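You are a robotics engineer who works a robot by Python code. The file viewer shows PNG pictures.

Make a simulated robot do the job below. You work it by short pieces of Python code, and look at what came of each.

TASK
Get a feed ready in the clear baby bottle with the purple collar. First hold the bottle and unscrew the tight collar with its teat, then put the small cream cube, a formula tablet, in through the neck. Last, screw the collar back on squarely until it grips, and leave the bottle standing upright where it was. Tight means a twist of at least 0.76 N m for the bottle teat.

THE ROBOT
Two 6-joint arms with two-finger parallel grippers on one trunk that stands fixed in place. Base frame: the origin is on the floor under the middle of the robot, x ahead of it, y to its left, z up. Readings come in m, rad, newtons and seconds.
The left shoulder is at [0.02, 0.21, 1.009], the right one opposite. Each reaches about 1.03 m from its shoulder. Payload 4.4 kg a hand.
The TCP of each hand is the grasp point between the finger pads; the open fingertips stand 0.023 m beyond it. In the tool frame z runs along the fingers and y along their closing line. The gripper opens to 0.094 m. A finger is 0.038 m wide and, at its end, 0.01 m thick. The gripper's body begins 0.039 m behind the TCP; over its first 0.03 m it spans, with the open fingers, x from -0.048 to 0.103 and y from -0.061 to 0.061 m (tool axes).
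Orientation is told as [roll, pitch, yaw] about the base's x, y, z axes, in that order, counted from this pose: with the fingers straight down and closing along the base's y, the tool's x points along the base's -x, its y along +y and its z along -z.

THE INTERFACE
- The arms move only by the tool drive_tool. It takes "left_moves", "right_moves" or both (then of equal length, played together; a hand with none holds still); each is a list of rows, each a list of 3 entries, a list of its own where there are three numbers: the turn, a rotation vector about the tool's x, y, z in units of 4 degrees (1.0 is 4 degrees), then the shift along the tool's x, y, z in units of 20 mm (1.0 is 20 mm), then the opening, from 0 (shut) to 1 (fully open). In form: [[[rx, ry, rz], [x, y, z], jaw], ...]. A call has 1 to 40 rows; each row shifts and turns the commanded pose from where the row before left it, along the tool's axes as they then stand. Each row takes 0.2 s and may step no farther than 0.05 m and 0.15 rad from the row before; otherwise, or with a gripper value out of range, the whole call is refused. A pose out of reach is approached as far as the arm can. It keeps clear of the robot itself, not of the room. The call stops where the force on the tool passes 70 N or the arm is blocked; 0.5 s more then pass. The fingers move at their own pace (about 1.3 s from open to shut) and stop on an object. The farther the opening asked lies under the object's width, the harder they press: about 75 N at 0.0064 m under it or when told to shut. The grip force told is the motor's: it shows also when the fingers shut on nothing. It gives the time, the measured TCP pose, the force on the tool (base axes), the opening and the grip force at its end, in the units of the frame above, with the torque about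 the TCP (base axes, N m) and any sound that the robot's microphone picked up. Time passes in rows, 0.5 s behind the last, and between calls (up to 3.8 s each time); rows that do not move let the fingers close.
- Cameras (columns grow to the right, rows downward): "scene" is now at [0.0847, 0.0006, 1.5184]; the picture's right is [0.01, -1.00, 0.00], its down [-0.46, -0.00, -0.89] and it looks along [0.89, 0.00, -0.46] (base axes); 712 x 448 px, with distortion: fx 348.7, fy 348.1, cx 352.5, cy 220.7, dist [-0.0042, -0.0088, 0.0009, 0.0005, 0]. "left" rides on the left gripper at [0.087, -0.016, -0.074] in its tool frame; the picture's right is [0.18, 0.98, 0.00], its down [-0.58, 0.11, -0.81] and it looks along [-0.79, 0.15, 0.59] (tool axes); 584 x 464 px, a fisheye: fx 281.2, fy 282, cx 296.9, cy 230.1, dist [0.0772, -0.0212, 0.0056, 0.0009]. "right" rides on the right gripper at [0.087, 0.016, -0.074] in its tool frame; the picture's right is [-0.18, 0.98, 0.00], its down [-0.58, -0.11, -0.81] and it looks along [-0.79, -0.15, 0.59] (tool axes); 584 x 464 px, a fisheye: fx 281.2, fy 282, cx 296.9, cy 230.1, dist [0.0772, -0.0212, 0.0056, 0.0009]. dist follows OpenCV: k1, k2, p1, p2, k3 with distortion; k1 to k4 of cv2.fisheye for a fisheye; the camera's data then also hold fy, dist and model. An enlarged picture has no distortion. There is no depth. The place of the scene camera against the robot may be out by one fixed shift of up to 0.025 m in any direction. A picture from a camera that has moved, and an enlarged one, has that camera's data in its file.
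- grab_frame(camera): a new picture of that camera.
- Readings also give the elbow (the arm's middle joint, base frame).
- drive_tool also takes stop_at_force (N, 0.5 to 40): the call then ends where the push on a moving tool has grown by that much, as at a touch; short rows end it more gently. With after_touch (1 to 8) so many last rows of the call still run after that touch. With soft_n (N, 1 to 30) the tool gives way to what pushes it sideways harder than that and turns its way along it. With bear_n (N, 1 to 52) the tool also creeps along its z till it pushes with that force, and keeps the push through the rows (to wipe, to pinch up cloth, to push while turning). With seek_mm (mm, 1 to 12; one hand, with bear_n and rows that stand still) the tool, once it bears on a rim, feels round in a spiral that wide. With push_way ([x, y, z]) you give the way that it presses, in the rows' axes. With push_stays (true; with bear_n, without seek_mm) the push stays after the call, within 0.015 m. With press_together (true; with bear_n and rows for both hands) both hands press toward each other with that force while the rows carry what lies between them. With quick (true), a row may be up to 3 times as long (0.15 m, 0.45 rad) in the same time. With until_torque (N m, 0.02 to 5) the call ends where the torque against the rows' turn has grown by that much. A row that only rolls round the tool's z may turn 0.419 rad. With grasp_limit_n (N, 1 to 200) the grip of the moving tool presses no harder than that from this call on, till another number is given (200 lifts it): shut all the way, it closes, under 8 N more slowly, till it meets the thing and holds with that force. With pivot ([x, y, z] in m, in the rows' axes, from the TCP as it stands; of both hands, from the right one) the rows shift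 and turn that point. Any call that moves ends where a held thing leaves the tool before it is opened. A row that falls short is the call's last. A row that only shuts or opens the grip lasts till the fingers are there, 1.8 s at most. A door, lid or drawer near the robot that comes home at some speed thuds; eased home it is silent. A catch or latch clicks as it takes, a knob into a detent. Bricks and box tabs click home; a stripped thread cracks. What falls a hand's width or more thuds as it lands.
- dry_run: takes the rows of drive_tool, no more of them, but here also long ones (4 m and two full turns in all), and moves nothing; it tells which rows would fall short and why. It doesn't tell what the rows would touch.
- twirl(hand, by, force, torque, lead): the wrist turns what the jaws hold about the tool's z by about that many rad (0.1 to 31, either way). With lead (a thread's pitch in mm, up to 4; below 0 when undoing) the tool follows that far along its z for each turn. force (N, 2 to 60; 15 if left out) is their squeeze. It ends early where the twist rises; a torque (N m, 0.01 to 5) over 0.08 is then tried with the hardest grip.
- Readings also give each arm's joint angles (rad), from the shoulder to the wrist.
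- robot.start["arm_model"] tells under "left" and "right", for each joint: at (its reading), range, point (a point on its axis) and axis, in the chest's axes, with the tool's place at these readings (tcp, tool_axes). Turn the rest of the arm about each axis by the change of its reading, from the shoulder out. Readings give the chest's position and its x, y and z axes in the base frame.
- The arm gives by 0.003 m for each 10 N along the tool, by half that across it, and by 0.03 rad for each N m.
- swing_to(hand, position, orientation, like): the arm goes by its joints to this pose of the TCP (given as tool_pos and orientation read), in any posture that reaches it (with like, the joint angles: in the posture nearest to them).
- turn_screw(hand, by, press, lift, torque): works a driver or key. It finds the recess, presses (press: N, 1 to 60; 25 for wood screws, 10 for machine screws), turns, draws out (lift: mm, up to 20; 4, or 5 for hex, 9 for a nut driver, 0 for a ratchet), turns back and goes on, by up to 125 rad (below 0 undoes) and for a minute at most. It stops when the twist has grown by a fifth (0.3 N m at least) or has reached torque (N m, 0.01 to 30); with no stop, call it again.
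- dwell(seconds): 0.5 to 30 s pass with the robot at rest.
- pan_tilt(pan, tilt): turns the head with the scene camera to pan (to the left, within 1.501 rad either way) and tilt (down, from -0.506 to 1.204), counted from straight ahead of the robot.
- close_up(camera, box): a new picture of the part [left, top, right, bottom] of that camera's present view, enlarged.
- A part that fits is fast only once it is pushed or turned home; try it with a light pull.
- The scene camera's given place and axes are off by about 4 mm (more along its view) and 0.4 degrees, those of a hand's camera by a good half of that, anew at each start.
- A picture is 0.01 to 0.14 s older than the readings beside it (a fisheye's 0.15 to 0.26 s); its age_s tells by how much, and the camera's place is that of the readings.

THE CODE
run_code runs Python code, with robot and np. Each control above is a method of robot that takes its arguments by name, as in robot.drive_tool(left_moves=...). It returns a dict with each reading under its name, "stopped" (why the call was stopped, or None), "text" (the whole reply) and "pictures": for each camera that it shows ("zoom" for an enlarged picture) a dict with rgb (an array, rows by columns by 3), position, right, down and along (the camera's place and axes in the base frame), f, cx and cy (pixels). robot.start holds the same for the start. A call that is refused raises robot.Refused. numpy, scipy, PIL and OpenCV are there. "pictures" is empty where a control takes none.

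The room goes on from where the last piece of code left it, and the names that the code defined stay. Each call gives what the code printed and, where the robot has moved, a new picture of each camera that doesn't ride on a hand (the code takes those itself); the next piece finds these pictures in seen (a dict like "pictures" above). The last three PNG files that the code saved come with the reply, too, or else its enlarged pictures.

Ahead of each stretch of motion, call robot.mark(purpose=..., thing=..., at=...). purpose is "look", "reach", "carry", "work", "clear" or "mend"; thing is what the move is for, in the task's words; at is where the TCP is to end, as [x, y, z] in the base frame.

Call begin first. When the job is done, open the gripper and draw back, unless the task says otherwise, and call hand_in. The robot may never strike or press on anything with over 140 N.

Request:
begin()

```text
The code runs in /workdir/runs/start0.
time: 0.0
left_tool_pos: [0.5798, 0.234, 1.2909]
left_orientation: [0.0, -0.003, 0.0]
left_force: [-0.3, -0.2, -0.7]
left_ft_torque: [-0.02, -0.01, -0.01]
left_finger_gap: 0.0936
left_grasp_force: 0.1
left_joint angles: [-0.356, 0.34, 0.0, 1.367, -0.326, 1.56, 0.379]
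left_elbow: [0.2036, 0.2915, 1.4316]
right_tool_pos: [0.5029, -0.1665, 1.3062]
right_orientation: [0.001, 0.001, 0.0]
right_force: [-0.4, -0.5, -0.2]
right_ft_torque: [0.02, -0.01, -0.02]
right_finger_gap: 0.094
right_grasp_force: 0.1
right_joint angles: [-0.527, 0.227, 0.0, 1.552, -0.3, 1.546, 0.562]
right_elbow: [0.1437, -0.2963, 1.4518]
chest position: [0.0001, 0.0003, 1.0089]
chest axes: [[1.0, 0.0, 0.0], [0.0, 1.0, 0.0], [0.0, 0.0, 1.0]]
head pan, tilt: [0.005, 0.478]
at 0 s; pictures: scene
```

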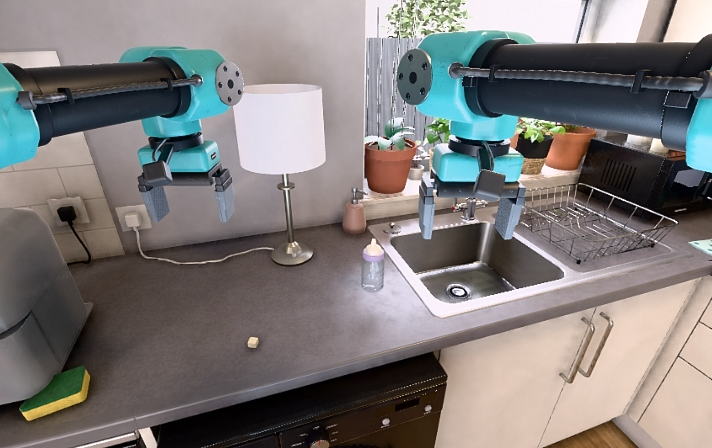

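```python
import json
from PIL import Image
s=robot.start
print(s.keys())
print(json.dumps(s['arm_model'],default=lambda o:np.array(o).tolist()))
p=s['pictures']['scene']; print({k:v for k,v in p.items() if k!='rgb'})
z1=robot.close_up(camera='scene',box=[335,228,411,304]); 
print({k:v for k,v in z1['pictures']['zoom'].items() if k!='rgb'}, z1['pictures']['zoom']['rgb'].shape)
Image.fromarray(z1['pictures']['zoom']['rgb']).save('z1.png')
L0=robot.grab_frame(camera='left');R0=robot.grab_frame(camera='right')
Image.fromarray(L0['pictures']['left']['rgb']).save('l0.png');Image.fromarray(R0['pictures']['right']['rgb']).save('r0.png')
print({k:v for k,v in L0['pictures']['left'].items() if k!='rgb'})
print(L0['text'])
```

```text
dict_keys(['stopped', 'text', 'time', 'left_tool_pos', 'left_orientation', 'left_force', 'left_ft_torque', 'left_finger_gap', 'left_grasp_force', 'left_joint angles', 'left_elbow', 'right_tool_pos', 'right_orientation', 'right_force', 'right_ft_torque', 'right_finger_gap', 'right_grasp_force', 'right_joint angles', 'right_elbow', 'chest position', 'chest axes', 'head pan, tilt', 'pictures', 'arm_model'])
{"left": {"at": [-0.35552, 0.34016, 0.0, 1.36642, -0.3269, 1.56067, 0.37926], "range": [[-2.25147, 2.25147], [-1.46608, 2.05949], [0.0, 0.0], [0.03491, 2.56563], [-2.86234, 2.86234], [-2.00713, 2.00713], [-3.00197, 3.00197]], "point": [[0.02, 0.1484, -0.1677], [0.02, 0.2096, 0.0], [0.0639, 0.2397, 0.1298], [0.2025, 0.2924, 0.4245], [0.3178, 0.2606, 0.4622], [0.5779, 0.233, 0.46], [0.578, 0.2329, 0.39]], "axis": [[0.0, 0.3429, 0.9394], [0.3481, 0.8806, -0.3215], [0.0, 0.0, 0.0], [0.3481, 0.8806, -0.3215], [-0.9289, 0.3704, 0.0089], [0.3704, 0.9289, -0.0004], [-0.001, 0.0008, 1.0]], "slides": [false, false, false, false, false, false, false], "tcp": [0.5781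, 0.2328, 0.283], "tool_axes": [[-1.0, 0.0001, -0.001], [0.0001, 1.0, -0.0008], [0.001, -0.0008, -1.0]]}, "right": {"at": [-0.52639, 0.22602, 0.0, 1.55107, -0.30107, 1.54689, 0.56147], "range": [[-2.25147, 2.25147], [-1.46608, 2.05949], [0.0, 0.0], [0.03491, 2.56563], [-2.86234, 2.86234], [-2.00713, 2.00713], [-3.00197, 3.00197]], "point": [[0.02, -0.1484, -0.1677], [0.02, -0.2096, 0.0], [0.0472, -0.2417, 0.1338], [0.1452, -0.2944, 0.4444], [0.2528, -0.2411, 0.4807], [0.5035, -0.1668, 0.4747], [0.5035, -0.1668, 0.4047]], "axis": [[0.0, 0.3429, -0.9394], [-0.5025, 0.8122, 0.2965], [0.0, 0.0, 0.0], [-0.5025, 0.8122, 0.2965], [0.8463, 0.5323, -0.0239], [-0.5324, 0.8465, 0.0001], [-0.0001, 0.0, -1.0]], "slides": [false, false, false, false, false, false, false], "tcp": [0.5035, -0.1668, 0.2977], "tool_axes": [[-1.0, 0.0, 0.0001], [0.0, 1.0, 0.0], [-0.0001, 0.0, -1.0]]}}
{'position': array([8.4700e-02, 6.0000e-04, 1.5184e+00]), 'right': array([ 0.0052, -1.    ,  0.    ]), 'down': array([-0.4597, -0.0024, -0.8881]), 'along': array([ 0.8881,  0.0047, -0.4597]), 'f': 348.7, 'cx': 352.5, 'cy': 220.7, 'fy': 348.1, 'dist': array([-0.0042, -0.0088,  0.0009,  0.0005,  0.    ]), 'model': 'radial', 'age_s': 0.122}
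{'position': array([8.4700e-02, 6.0000e-04, 1.5184e+00]), 'right': array([ 0.0052, -1.    ,  0.    ]), 'down': array([-0.4597, -0.0024, -0.8881]), 'along': array([ 0.8881,  0.0047, -0.4597]), 'f': 2058.6, 'cx': 234.8, 'cy': -43.5, 'age_s': 0.122} (449, 712, 3)
{'position': array([0.4889, 0.2158, 1.3658]), 'right': array([-1.837e-01,  9.830e-01, -1.000e-04]), 'down': array([0.5812, 0.1087, 0.8065]), 'along': array([ 0.7928,  0.1481, -0.5913]), 'f': 281.2, 'cx': 296.9, 'cy': 230.1, 'fy': 282.0, 'dist': array([ 0.0772, -0.0212,  0.0056,  0.0009]), 'model': 'fisheye', 'age_s': 0.199}
taken
at 0 s; pictures: z1.png, l0.png, r0.png
```

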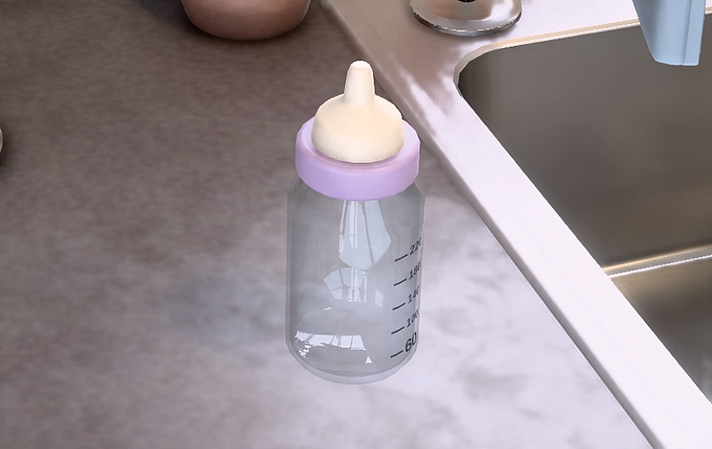

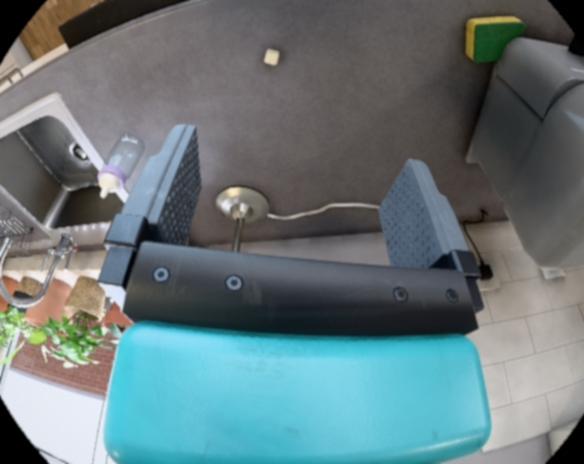

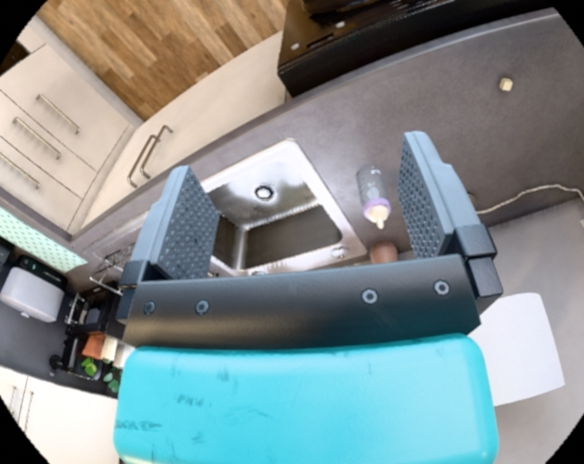

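```python
import cv2
from scipy.spatial.transform import Rotation as Rot
def ray(p,u,v):
    f=p['f'];fy=p.get('fy',f)
    K=np.array([[f,0,p['cx']],[0,fy,p['cy']],[0,0,1.]])
    pt=np.array([[[u,v]]],float)
    m=p.get('model')
    if m=='fisheye': x,y=cv2.fisheye.undistortPoints(pt,K,np.array(p['dist'],float))[0,0]
    elif m=='radial': x,y=cv2.undistortPoints(pt,K,np.array(p['dist'],float))[0,0]
    else: x,y=(u-p['cx'])/f,(v-p['cy'])/fy
    d=x*np.array(p['right'])+y*np.array(p['down'])+np.array(p['along'])
    return np.array(p['position']),d/np.linalg.norm(d)
def proj(p,X):
    X=np.atleast_2d(X)-p['position']
    c=np.stack([X@p['right'],X@p['down'],X@p['along']],1)
    f=p['f'];fy=p.get('fy',f)
    K=np.array([[f,0,p['cx']],[0,fy,p['cy']],[0,0,1.]])
    m=p.get('model')
    if m=='fisheye': return cv2.fisheye.projectPoints(c[None],np.zeros(3),np.zeros(3),K,np.array(p['dist'],float))[0][0]
    D=np.array(p['dist'],float) if m=='radial' else np.zeros(5)
    return cv2.projectPoints(c,np.zeros(3),np.zeros(3),K,D)[0][:,0]
def tri(rays):
    A=np.zeros((3,3));b=np.zeros(3)
    for o,d in rays:
        M=np.eye(3)-np.outer(d,d);A+=M;b+=M@o
    X=np.linalg.solve(A,b)
    return X,[round(float(np.linalg.norm(np.cross(X-o,d))),4) for o,d in rays]
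def onz(r,z):
    o,d=r;return o+d*(z-o[2])/d[2]
def zoom(cam,box,name=None):
    p=robot.close_up(camera=cam,box=[int(b) for b in box])['pictures']['zoom']
    if name: Image.fromarray(p['rgb']).save(name)
    return p
zs_b=z1['pictures']['zoom']
zl_b=zoom('left',[75,120,175,210],'a.png')
zr_b=zoom('right',[330,150,420,240],'b.png')
zs_c=zoom('scene',[223,322,283,362],'c.png')
for p in (zl_b,zr_b,zs_c): print(p['rgb'].shape,{k:v for k,v in p.items() if k!='rgb'})
```

```text
(584, 584, 3) {'position': array([0.4889, 0.2158, 1.3658]), 'right': array([-1.837e-01,  9.830e-01, -1.000e-04]), 'down': array([0.5812, 0.1087, 0.8065]), 'along': array([ 0.7928,  0.1481, -0.5913]), 'f': 1068.8, 'cx': 1071.8, 'cy': 597.2, 'age_s': 0.199}
(584, 584, 3) {'position': array([ 0.4162, -0.1504,  1.3812]), 'right': array([1.840e-01, 9.829e-01, 6.000e-04]), 'down': array([ 0.5816, -0.1094,  0.8061]), 'along': array([ 0.7925, -0.1479, -0.5918]), 'f': 1652.5, 'cx': -195.1, 'cy': 514.0, 'age_s': 0.202}
(449, 712, 3) {'position': array([8.4700e-02, 6.0000e-04, 1.5184e+00]), 'right': array([ 0.0052, -1.    ,  0.    ]), 'down': array([-0.4597, -0.0024, -0.8881]), 'along': array([ 0.8881,  0.0047, -0.4597]), 'f': 3888.5, 'cx': 1467.1, 'cy': -1131.6, 'age_s': 0.122}
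at 0 s; pictures: a.png, b.png, c.png
```

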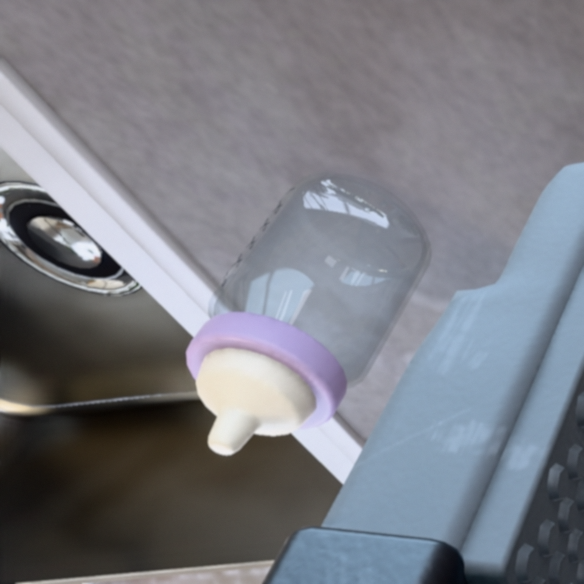

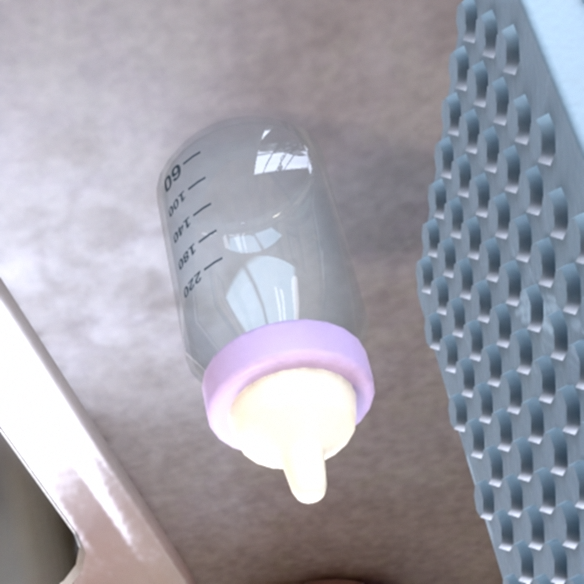

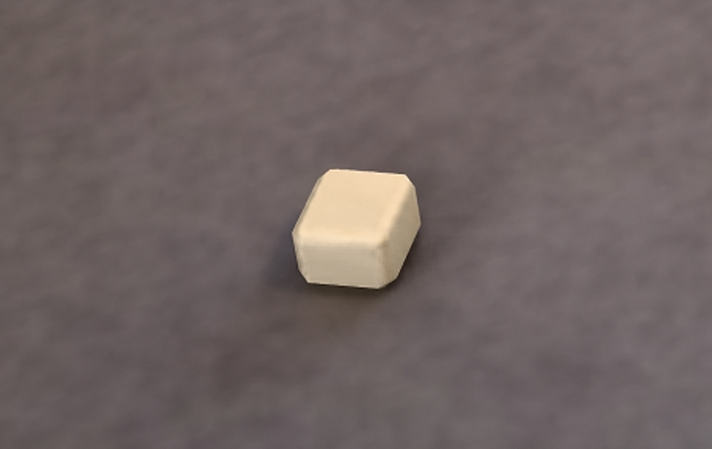

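```python
zl_c=zoom('left',[247,32,297,82],'a.png')
zr_c=zoom('right',[481,60,531,110],'b.png')
tip=[ray(zs_b,360,68),ray(zl_b,223,443),ray(zr_b,309,489)]
print(tri(tip), tri(tip[1:]))
```

```text
(array([ 0.85979732, -0.06084958,  1.06135572]), [0.011, 0.0037, 0.0083]) (array([ 0.86410706, -0.06817053,  1.05724881]), [0.0016, 0.0016])
at 0 s; pictures: a.png, b.png
```

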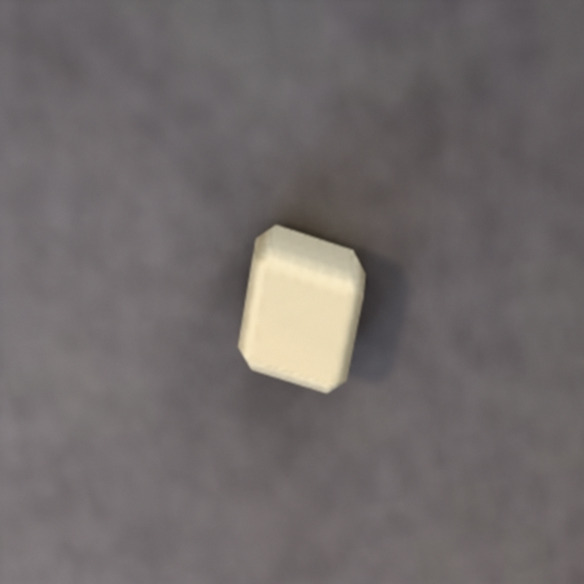

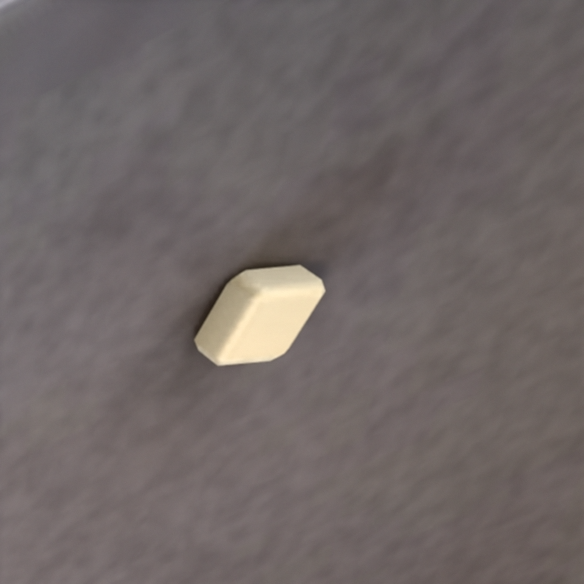

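```python
cr=[ray(zs_c,356,229),ray(zl_c,302,308),ray(zr_c,260,315)]
print(tri(cr),tri(cr[1:]))
C0=tri(cr[1:])[0];T0=tri(tip[1:])[0]
# scene camera shift
A=np.zeros((3,3));b=np.zeros(3)
for X,(o,d) in((C0,cr[0]),(T0,tip[0])):
    M=np.eye(3)-np.outer(d,d);A+=M;b+=M@(X-o);print(M@(X-o))
sh=np.linalg.solve(A,b);print('shift',sh)
# cube top corners, left view
for z in [C0[2]+0.007]:
    P=[onz(ray(zl_c,*q),z) for q in [(263,262),(358,285),(338,391),(243,366)]]
    print(np.round(P,4),[np.linalg.norm(P[i]-P[i-1]) for i in range(4)],[np.degrees(np.arctan2(*(P[i]-P[i-1])[1::-1])) for i in range(4)])
zs2=dict(zs_c);zs2['position']=zs_c['position']+sh
P=[onz(ray(zs2,*q),C0[2]+0.007) for q in [(297,240),(386,247),(412,175),(328,169)]]
print(np.round(P,4),[np.linalg.norm(P[i]-P[i-1]) for i in range(4)],[np.degrees(np.arctan2(*(P[i]-P[i-1])[1::-1])) for i in range(4)])
```

```text
(array([0.65234362, 0.21394347, 0.91658314]), [0.0126, 0.0073, 0.0064]) (array([0.65244218, 0.20638655, 0.91813172]), [0.0018, 0.0018])
[ 0.00475174 -0.01886263 -0.00261404]
[-0.00209305 -0.01786498 -0.00158037]
shift [ 0.00787071 -0.01799133 -0.00675857]
[[0.6422 0.1994 0.9251]
 [0.6427 0.2162 0.9251]
 [0.6599 0.2147 0.9251]
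 [0.6591 0.1974 0.9251]] [np.float64(0.016945496863982095), np.float64(0.016718218488622164), np.float64(0.017348770649398982), np.float64(0.017336339557650366)] [np.float64(172.9935051016295), np.float64(88.57528937067374), np.float64(-4.8482861211995285), np.float64(-92.92090496074188)]
[[0.6422 0.2139 0.9251]
 [0.6405 0.196  0.9251]
 [0.659  0.1955 0.9251]
 [0.6605 0.2127 0.9251]] [np.float64(0.01835421770329298), np.float64(0.017889967833000796), np.float64(0.01850515055595525), np.float64(0.017195577652089896)] [np.float64(176.28411724492778), np.float64(-95.35954188793116), np.float64(-1.575529806407809), np.float64(85.03411134181353)]
at 0 s; pictures: none, as the robot has not moved
```

```python
def circ(c,r,z,n=90):
    t=np.linspace(0,2*np.pi,n);return np.stack([c[0]+r*np.cos(t),c[1]+r*np.sin(t),np.full(n,z)],1)
def overlay(p,curves,name,scale=1.5):
    im=cv2.resize(np.ascontiguousarray(p['rgb']),None,fx=scale,fy=scale,interpolation=cv2.INTER_CUBIC)
    cols=[(255,0,0),(0,255,0),(0,0,255),(255,255,0),(0,255,255),(255,0,255),(255,128,0)]
    for i,c in enumerate(curves):
        q=(proj(p,c)+0.5)*scale-0.5
        for a in q: cv2.circle(im,(int(round(a[0])),int(round(a[1]))),1,cols[i%7],-1)
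    Image.fromarray(im).save(name)
def shifted(p,s=None):
    q=dict(p);q['position']=p['position']+(sh if s is None else s);return q
B=T0.copy()
cs=[circ(B,0.028,1.019),circ(B,0.028,1.002),circ(B,0.031,0.992),circ(B,0.031,0.918),circ(B,0.027,0.911)]
overlay(shifted(zs_b),cs,'a.png');overlay(zl_b,cs,'b.png');overlay(zr_b,cs,'c.png')
```

```text
at 0 s; pictures: a.png, b.png, c.png
```

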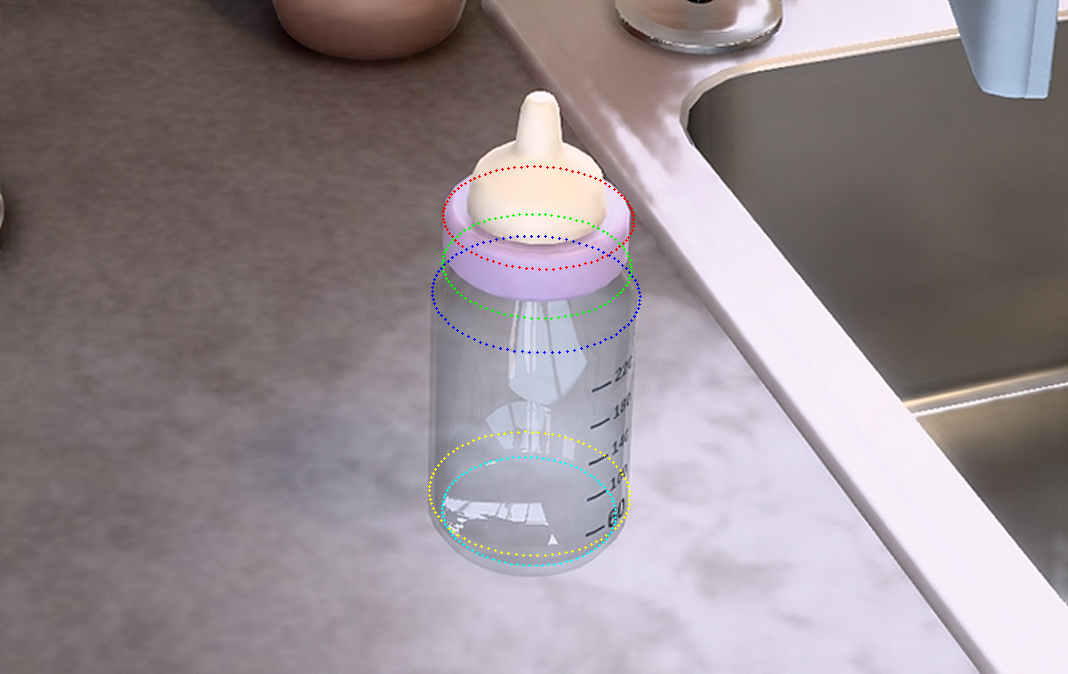

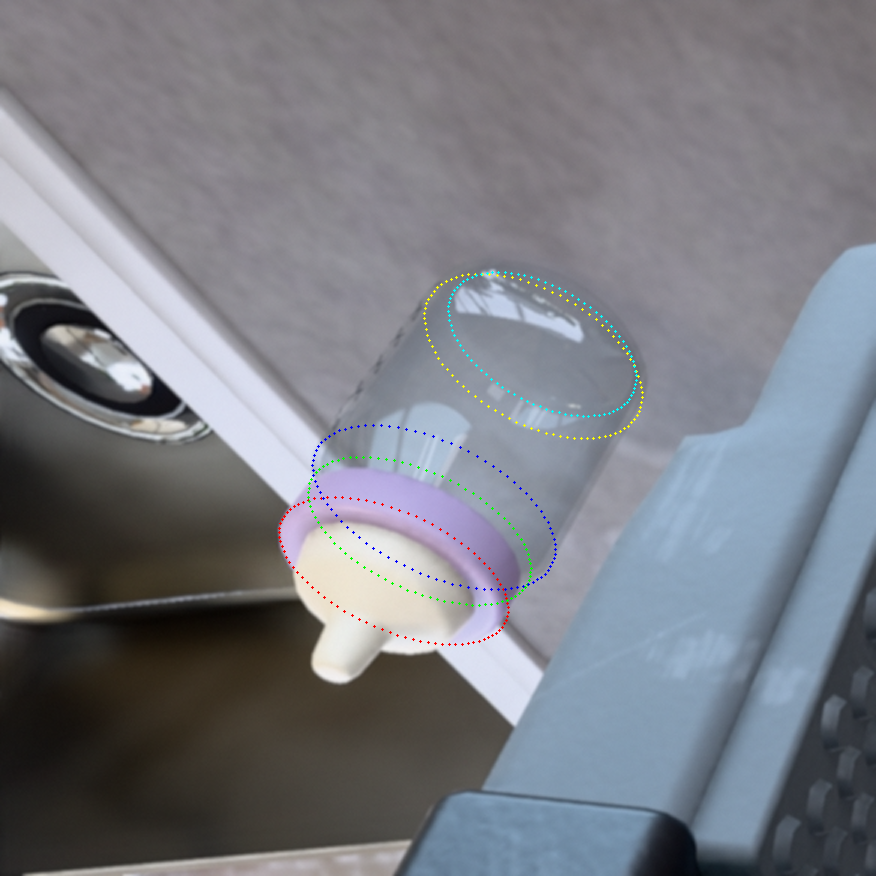

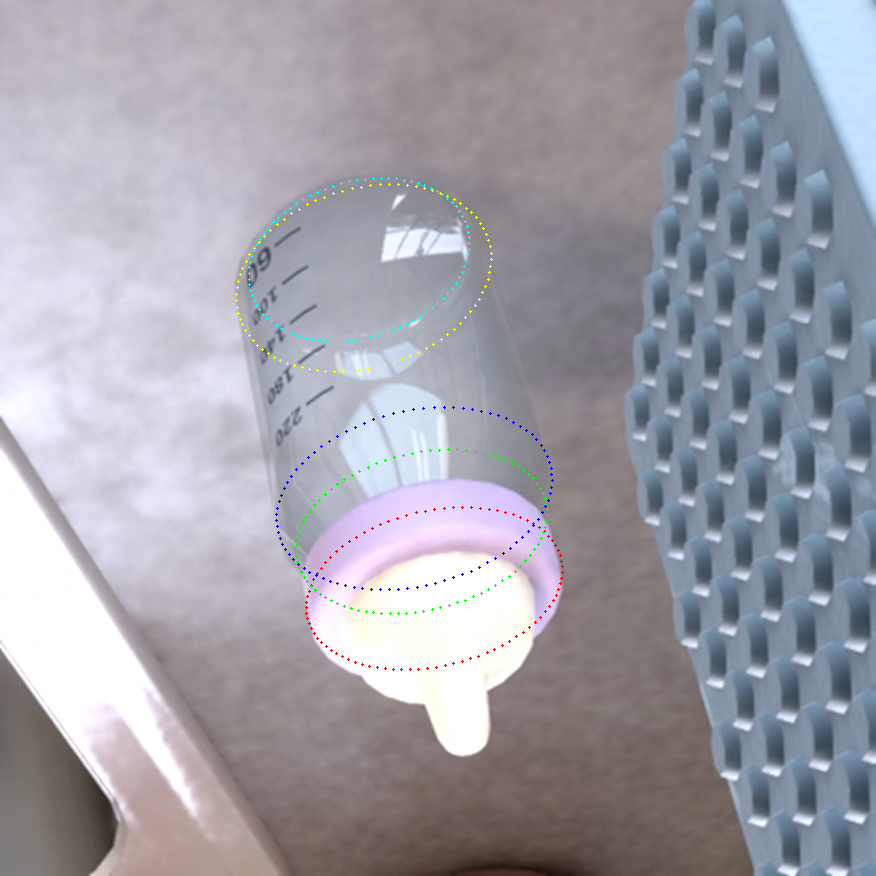

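```python
gl=zoom('scene',[100,110,270,235],'a.png')
gr=zoom('scene',[385,110,565,250],'b.png')
gw=zoom('scene',[200,170,520,400],'c.png')
S0=shifted(robot.start['pictures']['scene'])
for n,q in dict(edge1=(135,417),edge2=(352,355),edge3=(600,293),sinkc=(440,318),sinkb=(368,228),lamp=(292,256),soap=(354,230)).items():
    print(n,np.round(onz(ray(S0,*q),0.909),3))
```

```text
edge1 [0.483 0.378 0.909]
edge2 [ 0.626 -0.013  0.909]
edge3 [ 0.837 -0.68   0.909]
sinkc [ 0.74  -0.228  0.909]
sinkb [ 1.2   -0.068  0.909]
lamp [1.014 0.178 0.909]
soap [ 1.184 -0.017  0.909]
at 0 s; pictures: a.png, b.png, c.png
```

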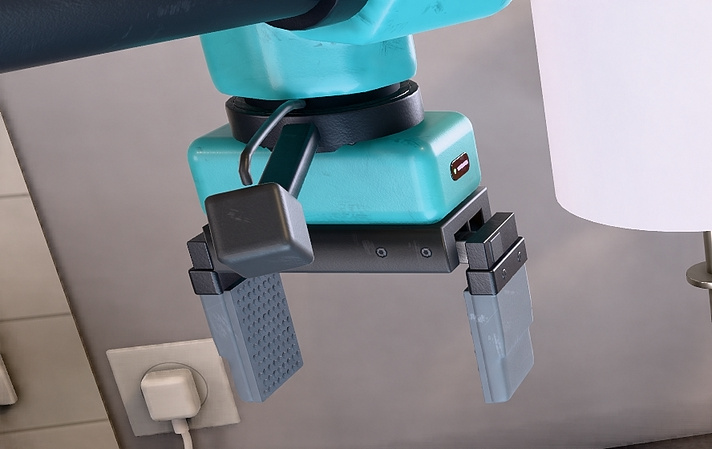

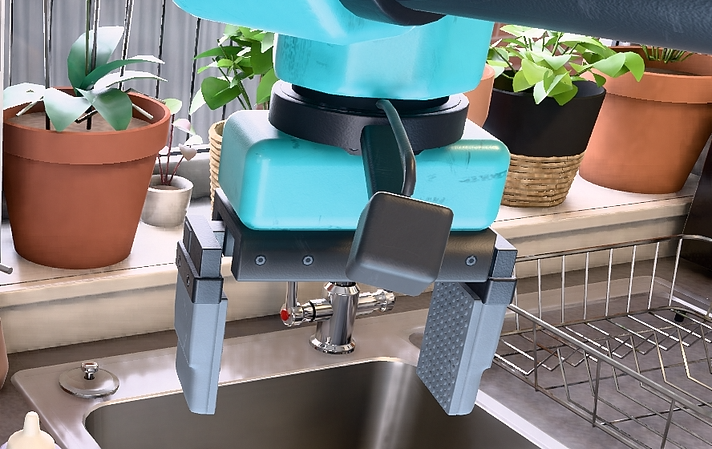

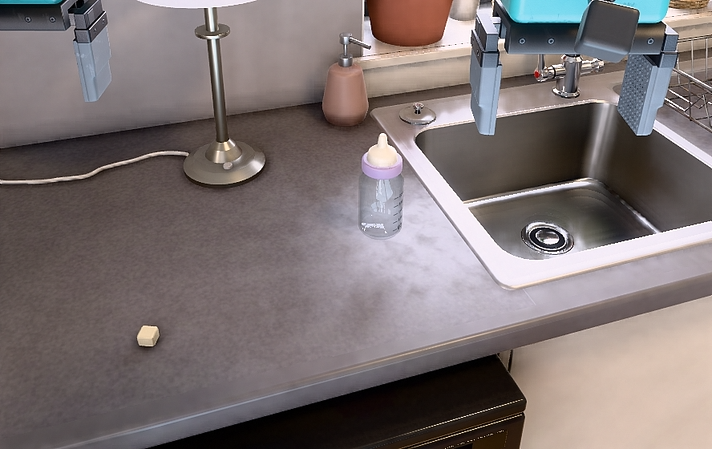

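```python
R0m=np.diag([-1.,1,-1])
def ori2R(o): return Rot.from_euler('xyz',o).as_matrix()@R0m
def R2ori(R): return Rot.from_matrix(R@R0m.T).as_euler('xyz')
st=robot.start
PL,RL=np.array(st['left_tool_pos']),ori2R(st['left_orientation'])
PR,RR=np.array(st['right_tool_pos']),ori2R(st['right_orientation'])
def tray(p,uv,P,R):
    o,d=ray(shifted(p),*uv);return R.T@(o-P),R.T@d
print('screw',tri([tray(gl,(426,252),PL,RL),tray(gr,(471,260),PR,RR)]))
print('tip -y inner near',tri([tray(gl,(486,402),PL,RL),tray(gr,(447,415),PR,RR)]))
print('tip +y inner near',tri([tray(gl,(262,401),PL,RL),tray(gr,(214,413),PR,RR)]))
print('rail corner',tri([tray(gl,(451,272),PL,RL),tray(gr,(488,282),PR,RR)]))
def onax(r,ax,v):
    o,d=r;return np.round(o+d*(v-o[ax])/d[ax],4)
for n,q in dict(rail_near_top=(443,224),rail_far_top=(486,187),teal_far_top=(472,118),teal_far_bot=(481,182),teal_near=(440,160)).items():
    print(n,onax(tray(gl,q,PL,RL),1,-0.05))
def box(lo,hi,n=14):
    pts=[]
    import itertools
    for ax in range(3):
        o=[a for a in range(3) if a!=ax]
        for a,b in itertools.product((0,1),(0,1)):
            for t in np.linspace(0,1,n):
                p=np.zeros(3);p[ax]=lo[ax]+t*(hi[ax]-lo[ax]);p[o[0]]=(lo,hi)[a][o[0]];p[o[1]]=(lo,hi)[b][o[1]];pts.append(p)
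    return np.array(pts)
def camcube(side,h=0.014,d0=0.002,d1=0.028):
    s=1 if side=='right' else -1
    A=np.array([[-0.18*s,0.98,0],[-0.58,-0.11*s,-0.81],[-0.79,-0.15*s,0.59]])
    return np.array([0.087,0.016*s,-0.074])+box([-h,-h,-d1],[h,h,-d0])@A
def gparts(side): return [camcube(side),box([-.03,-.05,-.06],[.03,.05,-.039]),box([-.04,-.052,-.092],[.04,.052,-.06]),box([-.019,.047,-.023],[.019,.057,.023]),box([-.019,-.057,-.023],[.019,-.047,.023])]
overlay(shifted(gl),[PL+g@RL.T for g in gparts('left')],'a.png');overlay(shifted(gr),[PR+g@RR.T for g in gparts('right')],'b.png')
gw=zoom('scene',[380,10,600,150],'c.png')
```

```text
screw (array([ 0.02358173, -0.0384782 , -0.04579287]), [0.0001, 0.0001])
tip -y inner near (array([ 0.01537691, -0.04699155,  0.02601892]), [0.0, 0.0])
tip +y inner near (array([0.01639026, 0.04887834, 0.02506581]), [0.0002, 0.0002])
rail corner (array([ 0.02351508, -0.0467685 , -0.03704712]), [0.0001, 0.0001])
rail_near_top [ 0.0293 -0.05   -0.0594]
rail_far_top [-0.0193 -0.05   -0.0586]
teal_far_top [-0.0177 -0.05   -0.0885]
teal_far_bot [-0.015  -0.05   -0.0622]
teal_near [ 0.0207 -0.05   -0.0823]
at 0 s; pictures: a.png, b.png, c.png
```

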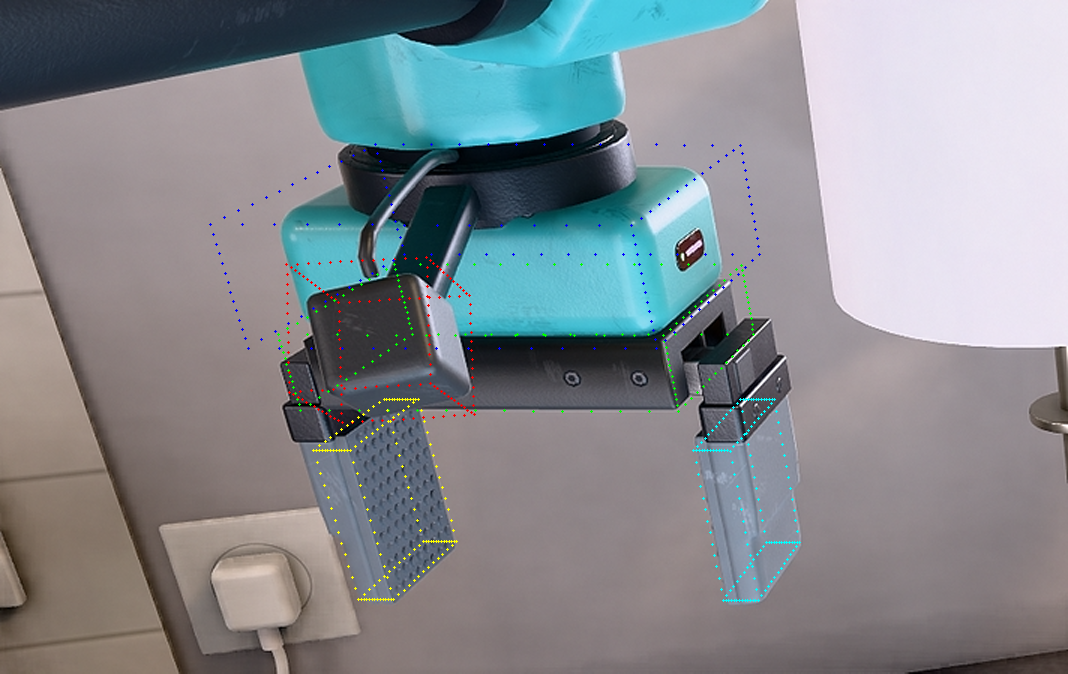

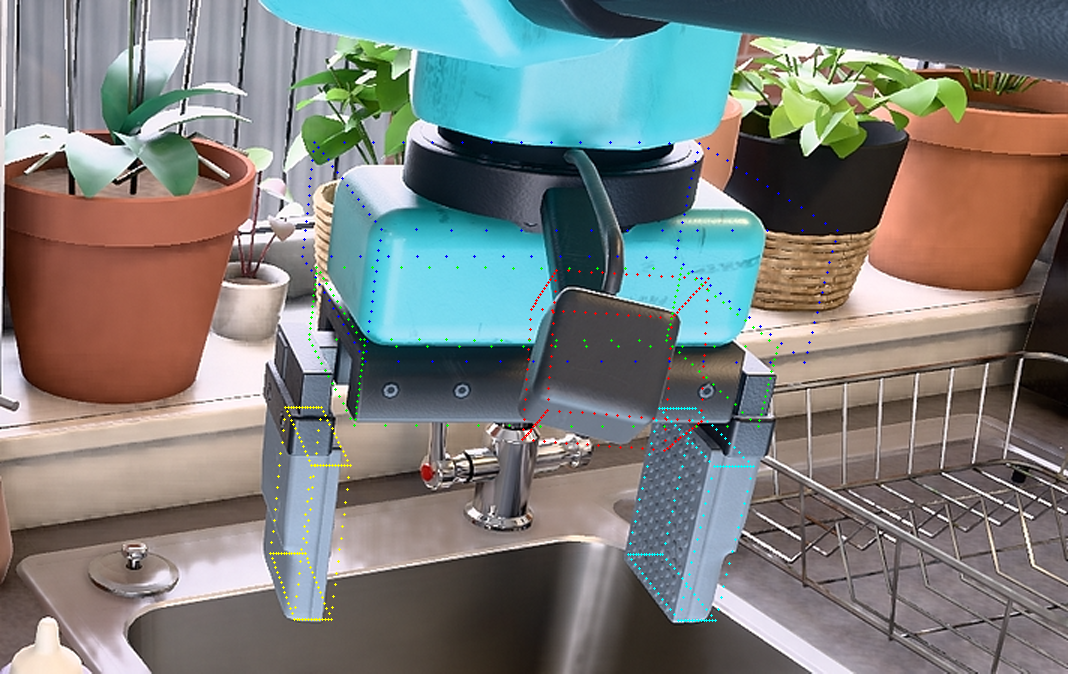

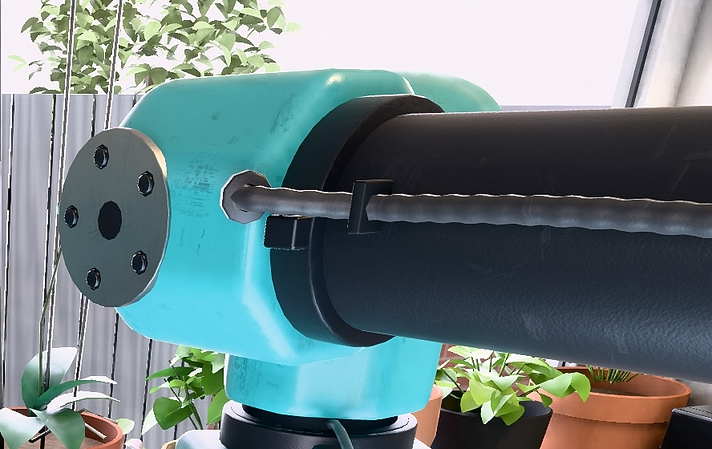

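```python
from scipy.optimize import least_squares
AM=robot.start['arm_model'];CH=np.array([0,0,1.009])
def fk(side,q,full=False):
    m=AM[side];R=np.eye(3);t=np.zeros(3);pts=[];axs=[]
    for i in range(7):
        a=np.array(m['axis'][i]);p=np.array(m['point'][i])
        pts.append(R@p+t+CH);axs.append(R@a)
        if np.linalg.norm(a)<.5: continue
        Ri=Rot.from_rotvec(a/np.linalg.norm(a)*(q[i]-m['at'][i])).as_matrix()
        t=t+R@(p-Ri@p);R=R@Ri
    P=R@np.array(m['tcp'])+t+CH;RT=R@np.array(m['tool_axes']).T
    return (P,RT,pts,axs) if full else (P,RT)
def ik(side,P,R,q0):
    idx=[0,1,3,4,5,6]
    def f(x):
        q=np.zeros(7);q[idx]=x;p,r=fk(side,q)
        return np.r_[p-P,0.3*Rot.from_matrix(r@R.T).as_rotvec()]
    s=least_squares(f,np.array(q0,float)[idx]);q=np.zeros(7);q[idx]=s.x
    return q,np.linalg.norm(s.fun)
def sideR(psi,th):
    psi,th=np.radians([psi,th])
    z=np.array([np.cos(psi)*np.cos(th),np.sin(psi)*np.cos(th),-np.sin(th)])
    x=np.array([np.cos(psi)*np.sin(th),np.sin(psi)*np.sin(th),np.cos(th)])
    return np.stack([x,np.cross(z,x),z],1)
def downR(yaw): return ori2R([0,0,np.radians(yaw)])
np.set_printoptions(precision=4,suppress=True,linewidth=160)
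for psi in (0,10,20,30,40):
    R=sideR(psi,4)
    for nm,b in (('orig',[0.864,-0.068,0.976]),('pre',np.array([0.864,-0.068,1.0])-0.1*R[:,2]),('work',[0.72,-0.03,0.976])):
        P=np.array(b)-0.008*R[:,2]
        q,e=ik('right',P,R,[-0.2,0.9,0,1.3,0,-0.7,2.8]);_,_,pts,axs=fk('right',q,True)
        print(psi,nm,np.round(q,2),round(e,4),'j6 tilt',round(np.degrees(np.arcsin(axs[5][2])),1),pts[5],pts[3])
for yaw in (-40,-90,-140,-185):
    print(yaw,ik('left',np.array([0.72,-0.03,1.03]),downR(yaw),[-0.5,0.9,0,1,-0.3,1.2,np.radians(yaw)+.5]))
```

```text
0 orig [-0.29  1.02  0.    1.42  0.42 -0.85  2.53] 0.0 j6 tilt 35.1 [ 0.6795 -0.068   0.9889] [ 0.4237 -0.1698  1.2453]
0 pre [-0.35  0.85  0.    1.77  0.44 -1.02  2.58] 0.0 j6 tilt 32.3 [ 0.5797 -0.068   1.0199] [ 0.3756 -0.1825  1.3142]
0 work [-0.42  0.9   0.    1.86  0.49 -1.16  2.62] 0.0 j6 tilt 30.1 [ 0.5355 -0.03    0.9889] [ 0.3768 -0.1491  1.308 ]
10 orig [-0.25  1.    0.    1.49  0.15 -0.79  2.7 ] 0.0 j6 tilt 25.1 [ 0.6823 -0.1     0.9889] [ 0.4227 -0.1885  1.2493]
10 pre [-0.28  0.81  0.    1.84  0.17 -0.96  2.71] 0.0 j6 tilt 24.4 [ 0.584  -0.1174  1.0199] [ 0.3731 -0.214   1.3183]
10 work [-0.38  0.87  0.    1.93  0.26 -1.11  2.71] 0.0 j6 tilt 24.9 [ 0.5383 -0.062   0.9889] [ 0.3763 -0.1702  1.3121]
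20 orig [-0.2   0.98  0.    1.53 -0.15 -0.77  2.89] 0.0 j6 tilt 14.1 [ 0.6906 -0.1311  0.9889] [ 0.4236 -0.2086  1.2486]
20 pre [-0.2   0.79  0.    1.88 -0.13 -0.91  2.87] 0.0 j6 tilt 15.6 [ 0.5968 -0.1652  1.0199] [ 0.3729 -0.2458  1.3165]
20 work [-0.32  0.84  0.    1.97  0.02 -1.06  2.8 ] 0.0 j6 tilt 19.5 [ 0.5466 -0.0931  0.9889] [ 0.3772 -0.1928  1.3131]
30 orig [-0.15  0.98  0.    1.55 -0.46 -0.77  3.1 ] 0.0 j6 tilt 2.5 [ 0.7042 -0.1603  0.9889] [ 0.4265 -0.2297  1.2429]
30 pre [-0.11  0.78  0.    1.88 -0.46 -0.89  3.05] 0.0 j6 tilt 5.4 [ 0.6178 -0.2101  1.0199] [ 0.3753 -0.2767  1.3084]
30 work [-0.26  0.83  0.    2.   -0.24 -1.03  2.91] 0.0 j6 tilt 13.5 [ 0.5602 -0.1223  0.9889] [ 0.3794 -0.2163  1.3109]
40 orig [-0.09  0.99  0.    1.54 -0.79 -0.79  3.31] 0.0 j6 tilt -9.4 [ 0.7226 -0.1866  0.9889] [ 0.4312 -0.2507  1.2317]
40 pre [-0.02  0.79  0.    1.83 -0.81 -0.88  3.25] 0.0 j6 tilt -6.2 [ 0.6462 -0.2507  1.0199] [ 0.3811 -0.3051  1.2934]
40 work [-0.2   0.82  0.    2.   -0.52 -1.    3.02] 0.0 j6 tilt 6.7 [ 0.5786 -0.1486  0.9889] [ 0.3828 -0.2396  1.3053]
-40 (array([-0.4845,  0.952 ,  0.    ,  1.1539, -0.3287,  1.2221, -0.0714]), np.float64(5.405072502583256e-14))
-90 (array([-0.4846,  0.9521,  0.    ,  1.1539, -0.3287,  1.2221, -0.9441]), np.float64(5.2907037775330106e-14))
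-140 (array([-0.4846,  0.952 ,  0.    ,  1.1539, -0.3287,  1.2221, -1.8167]), np.float64(5.027959555493669e-14))
-185 (array([-0.4846,  0.952 ,  0.    ,  1.154 , -0.3287,  1.2221, -2.6021]), np.float64(5.6455489442981615e-14))
at 0 s; pictures: none, as the robot has not moved
```

```python
cur={'left':[PL.copy(),RL.copy(),1.0],'right':[PR.copy(),RR.copy(),1.0]}
last=robot.start
def ease(t): return 0.5-0.5*np.cos(np.pi*np.clip(t,0,1))
def rows_of(side,poses):
    P,R,_=cur[side];rows=[]
    for p,r,j in poses:
        rv=Rot.from_matrix(R.T@r).as_rotvec()/np.radians(4);d=R.T@(p-P)/0.02
        rows.append([rv.tolist(),d.tolist(),float(j)]);P,R=p,r
    return rows
def path(side,P1,R1=None,j1=None,n=10,via=(),rspan=(0,1),jspan=(0,1),start=None,rv=None):
    from math import comb
    P0,R0_,j0=cur[side] if start is None else start
    R1=R0_ if R1 is None else R1;j1=j0 if j1 is None else j1
    cp=[np.array(P0)]+[np.array(v,float) for v in via]+[np.array(P1,float)];m=len(cp)-1
    if rv is None: rv=Rot.from_matrix(R1@R0_.T).as_rotvec()
    out=[]
    for k in range(1,n+1):
        t=k/n;s=ease(t)
        p=sum(comb(m,i)*s**i*(1-s)**(m-i)*cp[i] for i in range(m+1))
        tr=np.clip((t-rspan[0])/(rspan[1]-rspan[0]),0,1);sr=0.5*ease(tr)+0.5*tr
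        sj=np.clip((t-jspan[0])/(jspan[1]-jspan[0]),0,1)
        out.append((p,Rot.from_rotvec(np.array(rv)*sr).as_matrix()@R0_,j0+(j1-j0)*sj))
    return out
def show(r,sides=('left','right')):
    print('t',r['time'],'stopped:',r['stopped'])
    for s in sides:
        print(s,'pos',r[s+'_tool_pos'],'ori',np.round(np.degrees(r[s+'_orientation']),1),'F',r[s+'_force'],'T',r[s+'_ft_torque'],'gap',r[s+'_finger_gap'],'grip',r[s+'_grasp_force'])
    for l in r['text'].split('\n'):
        if not l.startswith(('left_','right_','chest','head','time')): print('  |',l)
def meas(r,s): return np.array(r[s+'_tool_pos']),ori2R(r[s+'_orientation'])
def go(left=None,right=None,dry=False,**kw):
    global last
    a={}
    if left is not None:a['left_moves']=rows_of('left',left)
    if right is not None:a['right_moves']=rows_of('right',right)
    if dry:
        r=robot.dry_run(**a);print(r['text']);return r
    r=robot.drive_tool(**a,**kw);last=r
    for s,p in(('left',left),('right',right)):
        if p is not None:
            if r['stopped']: cur[s]=[*meas(r,s),p[-1][2]]
            else: cur[s]=[p[-1][0].copy(),p[-1][1].copy(),p[-1][2]]
    show(r)
    for s,p in(('left',left),('right',right)):
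        if p is not None:
            P,R=meas(r,s);print(s,'err',P-p[-1][0],Rot.from_matrix(R@p[-1][1].T).as_rotvec())
    return r
def trace(side,poses):
    q=np.array(last[side+'_joint angles'])
    for p,r,j in poses:
        q,e=ik(side,p,r,q);_,_,pts,_=fk(side,q,True);print(np.round(p,3),np.round(q,2),round(e,4),'wrist',np.round(pts[5],3),'elb',np.round(pts[3],2))
RS=sideR(35,4)
G=np.array([0.864,-0.068,0.976])
pre=G-0.085*RS[:,2]
pr=path('right',pre,RS,1,n=28,via=[pre-0.09*RS[:,2]+[0,0,0.05]],rspan=(0,0.9))
trace('right',pr)
print(max(np.linalg.norm(r[0]) for r in rows_of('right',pr))*np.radians(4))
go(right=pr,dry=True);
```

```text
[ 0.504 -0.167  1.305] [-0.51  0.23  0.    1.54 -0.26  1.54  0.59] 0.0 wrist [ 0.506 -0.174  1.481] elb [ 0.15 -0.3   1.45]
[ 0.508 -0.167  1.3  ] [-0.49  0.23  0.    1.53 -0.22  1.52  0.61] 0.0 wrist [ 0.513 -0.182  1.476] elb [ 0.15 -0.3   1.45]
[ 0.515 -0.167  1.291] [-0.47  0.24  0.    1.53 -0.17  1.5   0.64] 0.0 wrist [ 0.521 -0.192  1.466] elb [ 0.16 -0.3   1.45]
[ 0.524 -0.167  1.28 ] [-0.43  0.26  0.    1.52 -0.12  1.47  0.67] 0.0 wrist [ 0.531 -0.202  1.453] elb [ 0.16 -0.3   1.45]
[ 0.535 -0.166  1.266] [-0.4   0.27  0.    1.51 -0.05  1.43  0.7 ] 0.0 wrist [ 0.543 -0.214  1.437] elb [ 0.17 -0.3   1.44]
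[ 0.549 -0.166  1.25 ] [-0.36  0.3   0.    1.51  0.01  1.38  0.72] 0.0 wrist [ 0.556 -0.226  1.417] elb [ 0.19 -0.3   1.44]
[ 0.564 -0.166  1.232] [-0.31  0.32  0.    1.5   0.09  1.33  0.75] 0.0 wrist [ 0.57  -0.239  1.393] elb [ 0.2  -0.3   1.43]
[ 0.58  -0.165  1.213] [-0.27  0.35  0.    1.49  0.17  1.27  0.76] 0.0 wrist [ 0.583 -0.252  1.367] elb [ 0.21 -0.3   1.43]
[ 0.597 -0.164  1.192] [-0.23  0.39  0.    1.49  0.25  1.21  0.78] 0.0 wrist [ 0.596 -0.264  1.339] elb [ 0.23 -0.31  1.42]
[ 0.615 -0.163  1.171] [-0.18  0.42  0.    1.48  0.35  1.16  0.79] 0.0 wrist [ 0.608 -0.274  1.309] elb [ 0.25 -0.31  1.41]
[ 0.633 -0.162  1.15 ] [-0.14  0.46  0.    1.47  0.45  1.1   0.79] 0.0 wrist [ 0.618 -0.284  1.278] elb [ 0.26 -0.31  1.4 ]
[ 0.651 -0.16   1.13 ] [-0.11  0.5   0.    1.47  0.55  1.04  0.79] 0.0 wrist [ 0.627 -0.291  1.246] elb [ 0.28 -0.32  1.39]
[ 0.668 -0.157  1.11 ] [-0.07  0.54  0.    1.46  0.67  0.99  0.79] 0.0 wrist [ 0.634 -0.296  1.215] elb [ 0.3  -0.32  1.37]
[ 0.685 -0.155  1.091] [-0.04  0.58  0.    1.45  0.79  0.94  0.77] 0.0 wrist [ 0.64  -0.299  1.184] elb [ 0.31 -0.32  1.36]
[ 0.701 -0.152  1.074] [-0.02  0.62  0.    1.45  0.92  0.89  0.75] 0.0 wrist [ 0.644 -0.299  1.155] elb [ 0.33 -0.33  1.35]
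[ 0.716 -0.149  1.058] [0.01 0.66 0.   1.44 1.05 0.85 0.73] 0.0 wrist [ 0.647 -0.296  1.128] elb [ 0.34 -0.33  1.33]
[ 0.729 -0.145  1.043] [0.03 0.69 0.   1.44 1.18 0.82 0.69] 0.0 wrist [ 0.649 -0.292  1.103] elb [ 0.35 -0.33  1.32]
[ 0.741 -0.142  1.031] [0.05 0.72 0.   1.44 1.32 0.79 0.65] 0.0 wrist [ 0.65  -0.285  1.081] elb [ 0.36 -0.33  1.31]
[ 0.752 -0.138  1.02 ] [0.06 0.75 0.   1.45 1.45 0.77 0.61] 0.0 wrist [ 0.651 -0.277  1.061] elb [ 0.37 -0.34  1.3 ]
[ 0.762 -0.134  1.011] [0.07 0.78 0.   1.45 1.59 0.75 0.56] 0.0 wrist [ 0.65  -0.267  1.045] elb [ 0.38 -0.34  1.29]
[ 0.77  -0.131  1.003] [0.08 0.8  0.   1.46 1.72 0.75 0.51] 0.0 wrist [ 0.65  -0.258  1.031] elb [ 0.38 -0.34  1.28]
[ 0.777 -0.127  0.997] [0.08 0.82 0.   1.47 1.84 0.74 0.47] 0.0 wrist [ 0.649 -0.248  1.019] elb [ 0.39 -0.34  1.27]
[ 0.782 -0.124  0.992] [0.08 0.84 0.   1.49 1.95 0.75 0.42] 0.0 wrist [ 0.648 -0.238  1.01 ] elb [ 0.39 -0.34  1.26]
[ 0.787 -0.122  0.988] [0.08 0.85 0.   1.5  2.05 0.75 0.39] 0.0 wrist [ 0.647 -0.23   1.003] elb [ 0.4  -0.33  1.26]
[ 0.79  -0.119  0.985] [0.08 0.86 0.   1.51 2.13 0.76 0.36] 0.0 wrist [ 0.646 -0.222  0.998] elb [ 0.4  -0.33  1.25]
[ 0.793 -0.118  0.983] [0.08 0.87 0.   1.51 2.15 0.76 0.35] 0.0 wrist [ 0.648 -0.219  0.996] elb [ 0.4  -0.33  1.25]
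[ 0.794 -0.117  0.982] [0.08 0.87 0.   1.5  2.15 0.76 0.35] 0.0 wrist [ 0.649 -0.218  0.995] elb [ 0.4  -0.33  1.25]
[ 0.795 -0.117  0.982] [0.08 0.87 0.   1.5  2.15 0.76 0.35] 0.0 wrist [ 0.65  -0.218  0.994] elb [ 0.4  -0.33  1.25]
0.13751978798074824
every row is in reach
at 0 s; pictures: scene
```

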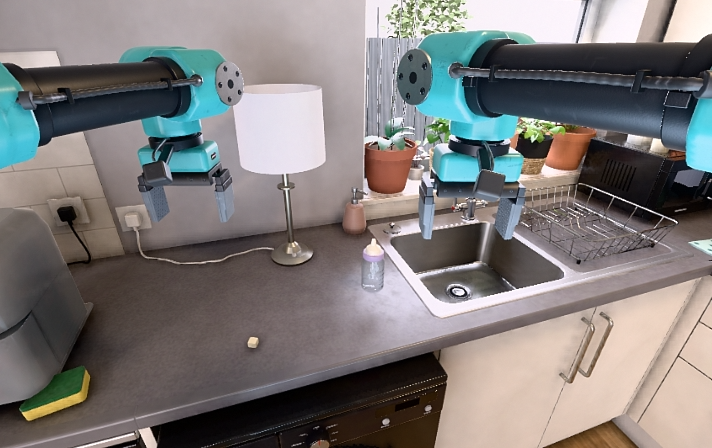

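```python
robot.mark(purpose='reach',thing='baby bottle',at=pre.tolist())
r=go(right=pr);print(r['right_joint angles'])
pR1=robot.grab_frame(camera='right')['pictures']['right']
cs=[circ(B,0.0278,1.024),circ(B,0.0278,1.008),circ(B,0.031,0.995),circ(B,0.031,0.916),circ(B,0.027,0.909)]
overlay(pR1,cs,'a.png',2)
zR1=zoom('right',[130,90,440,400],'b.png')
```

```text
t 5.8 stopped: None
left pos [0.5798, 0.234, 1.2909] ori [ 0.  -0.2  0. ] F [1.3, 0.0, -0.7] T [0.01, 0.01, -0.01] gap 0.0936 grip 0.1
right pos [0.7955, -0.1188, 0.9815] ori [   2.    85.9 -142.8] F [0.5, -0.9, 0.3] T [0.01, 0.03, -0.02] gap 0.094 grip 0.1
  | right joints allow a turn about the tool's z of: [2.618, -3.316]
right err [ 0.001  -0.0022 -0.0004] [-0.0032  0.0001  0.0028]
[0.082, 0.874, 0.0, 1.494, 2.133, 0.757, 0.363]
at 6 s; pictures: scene, a.png, b.png
```

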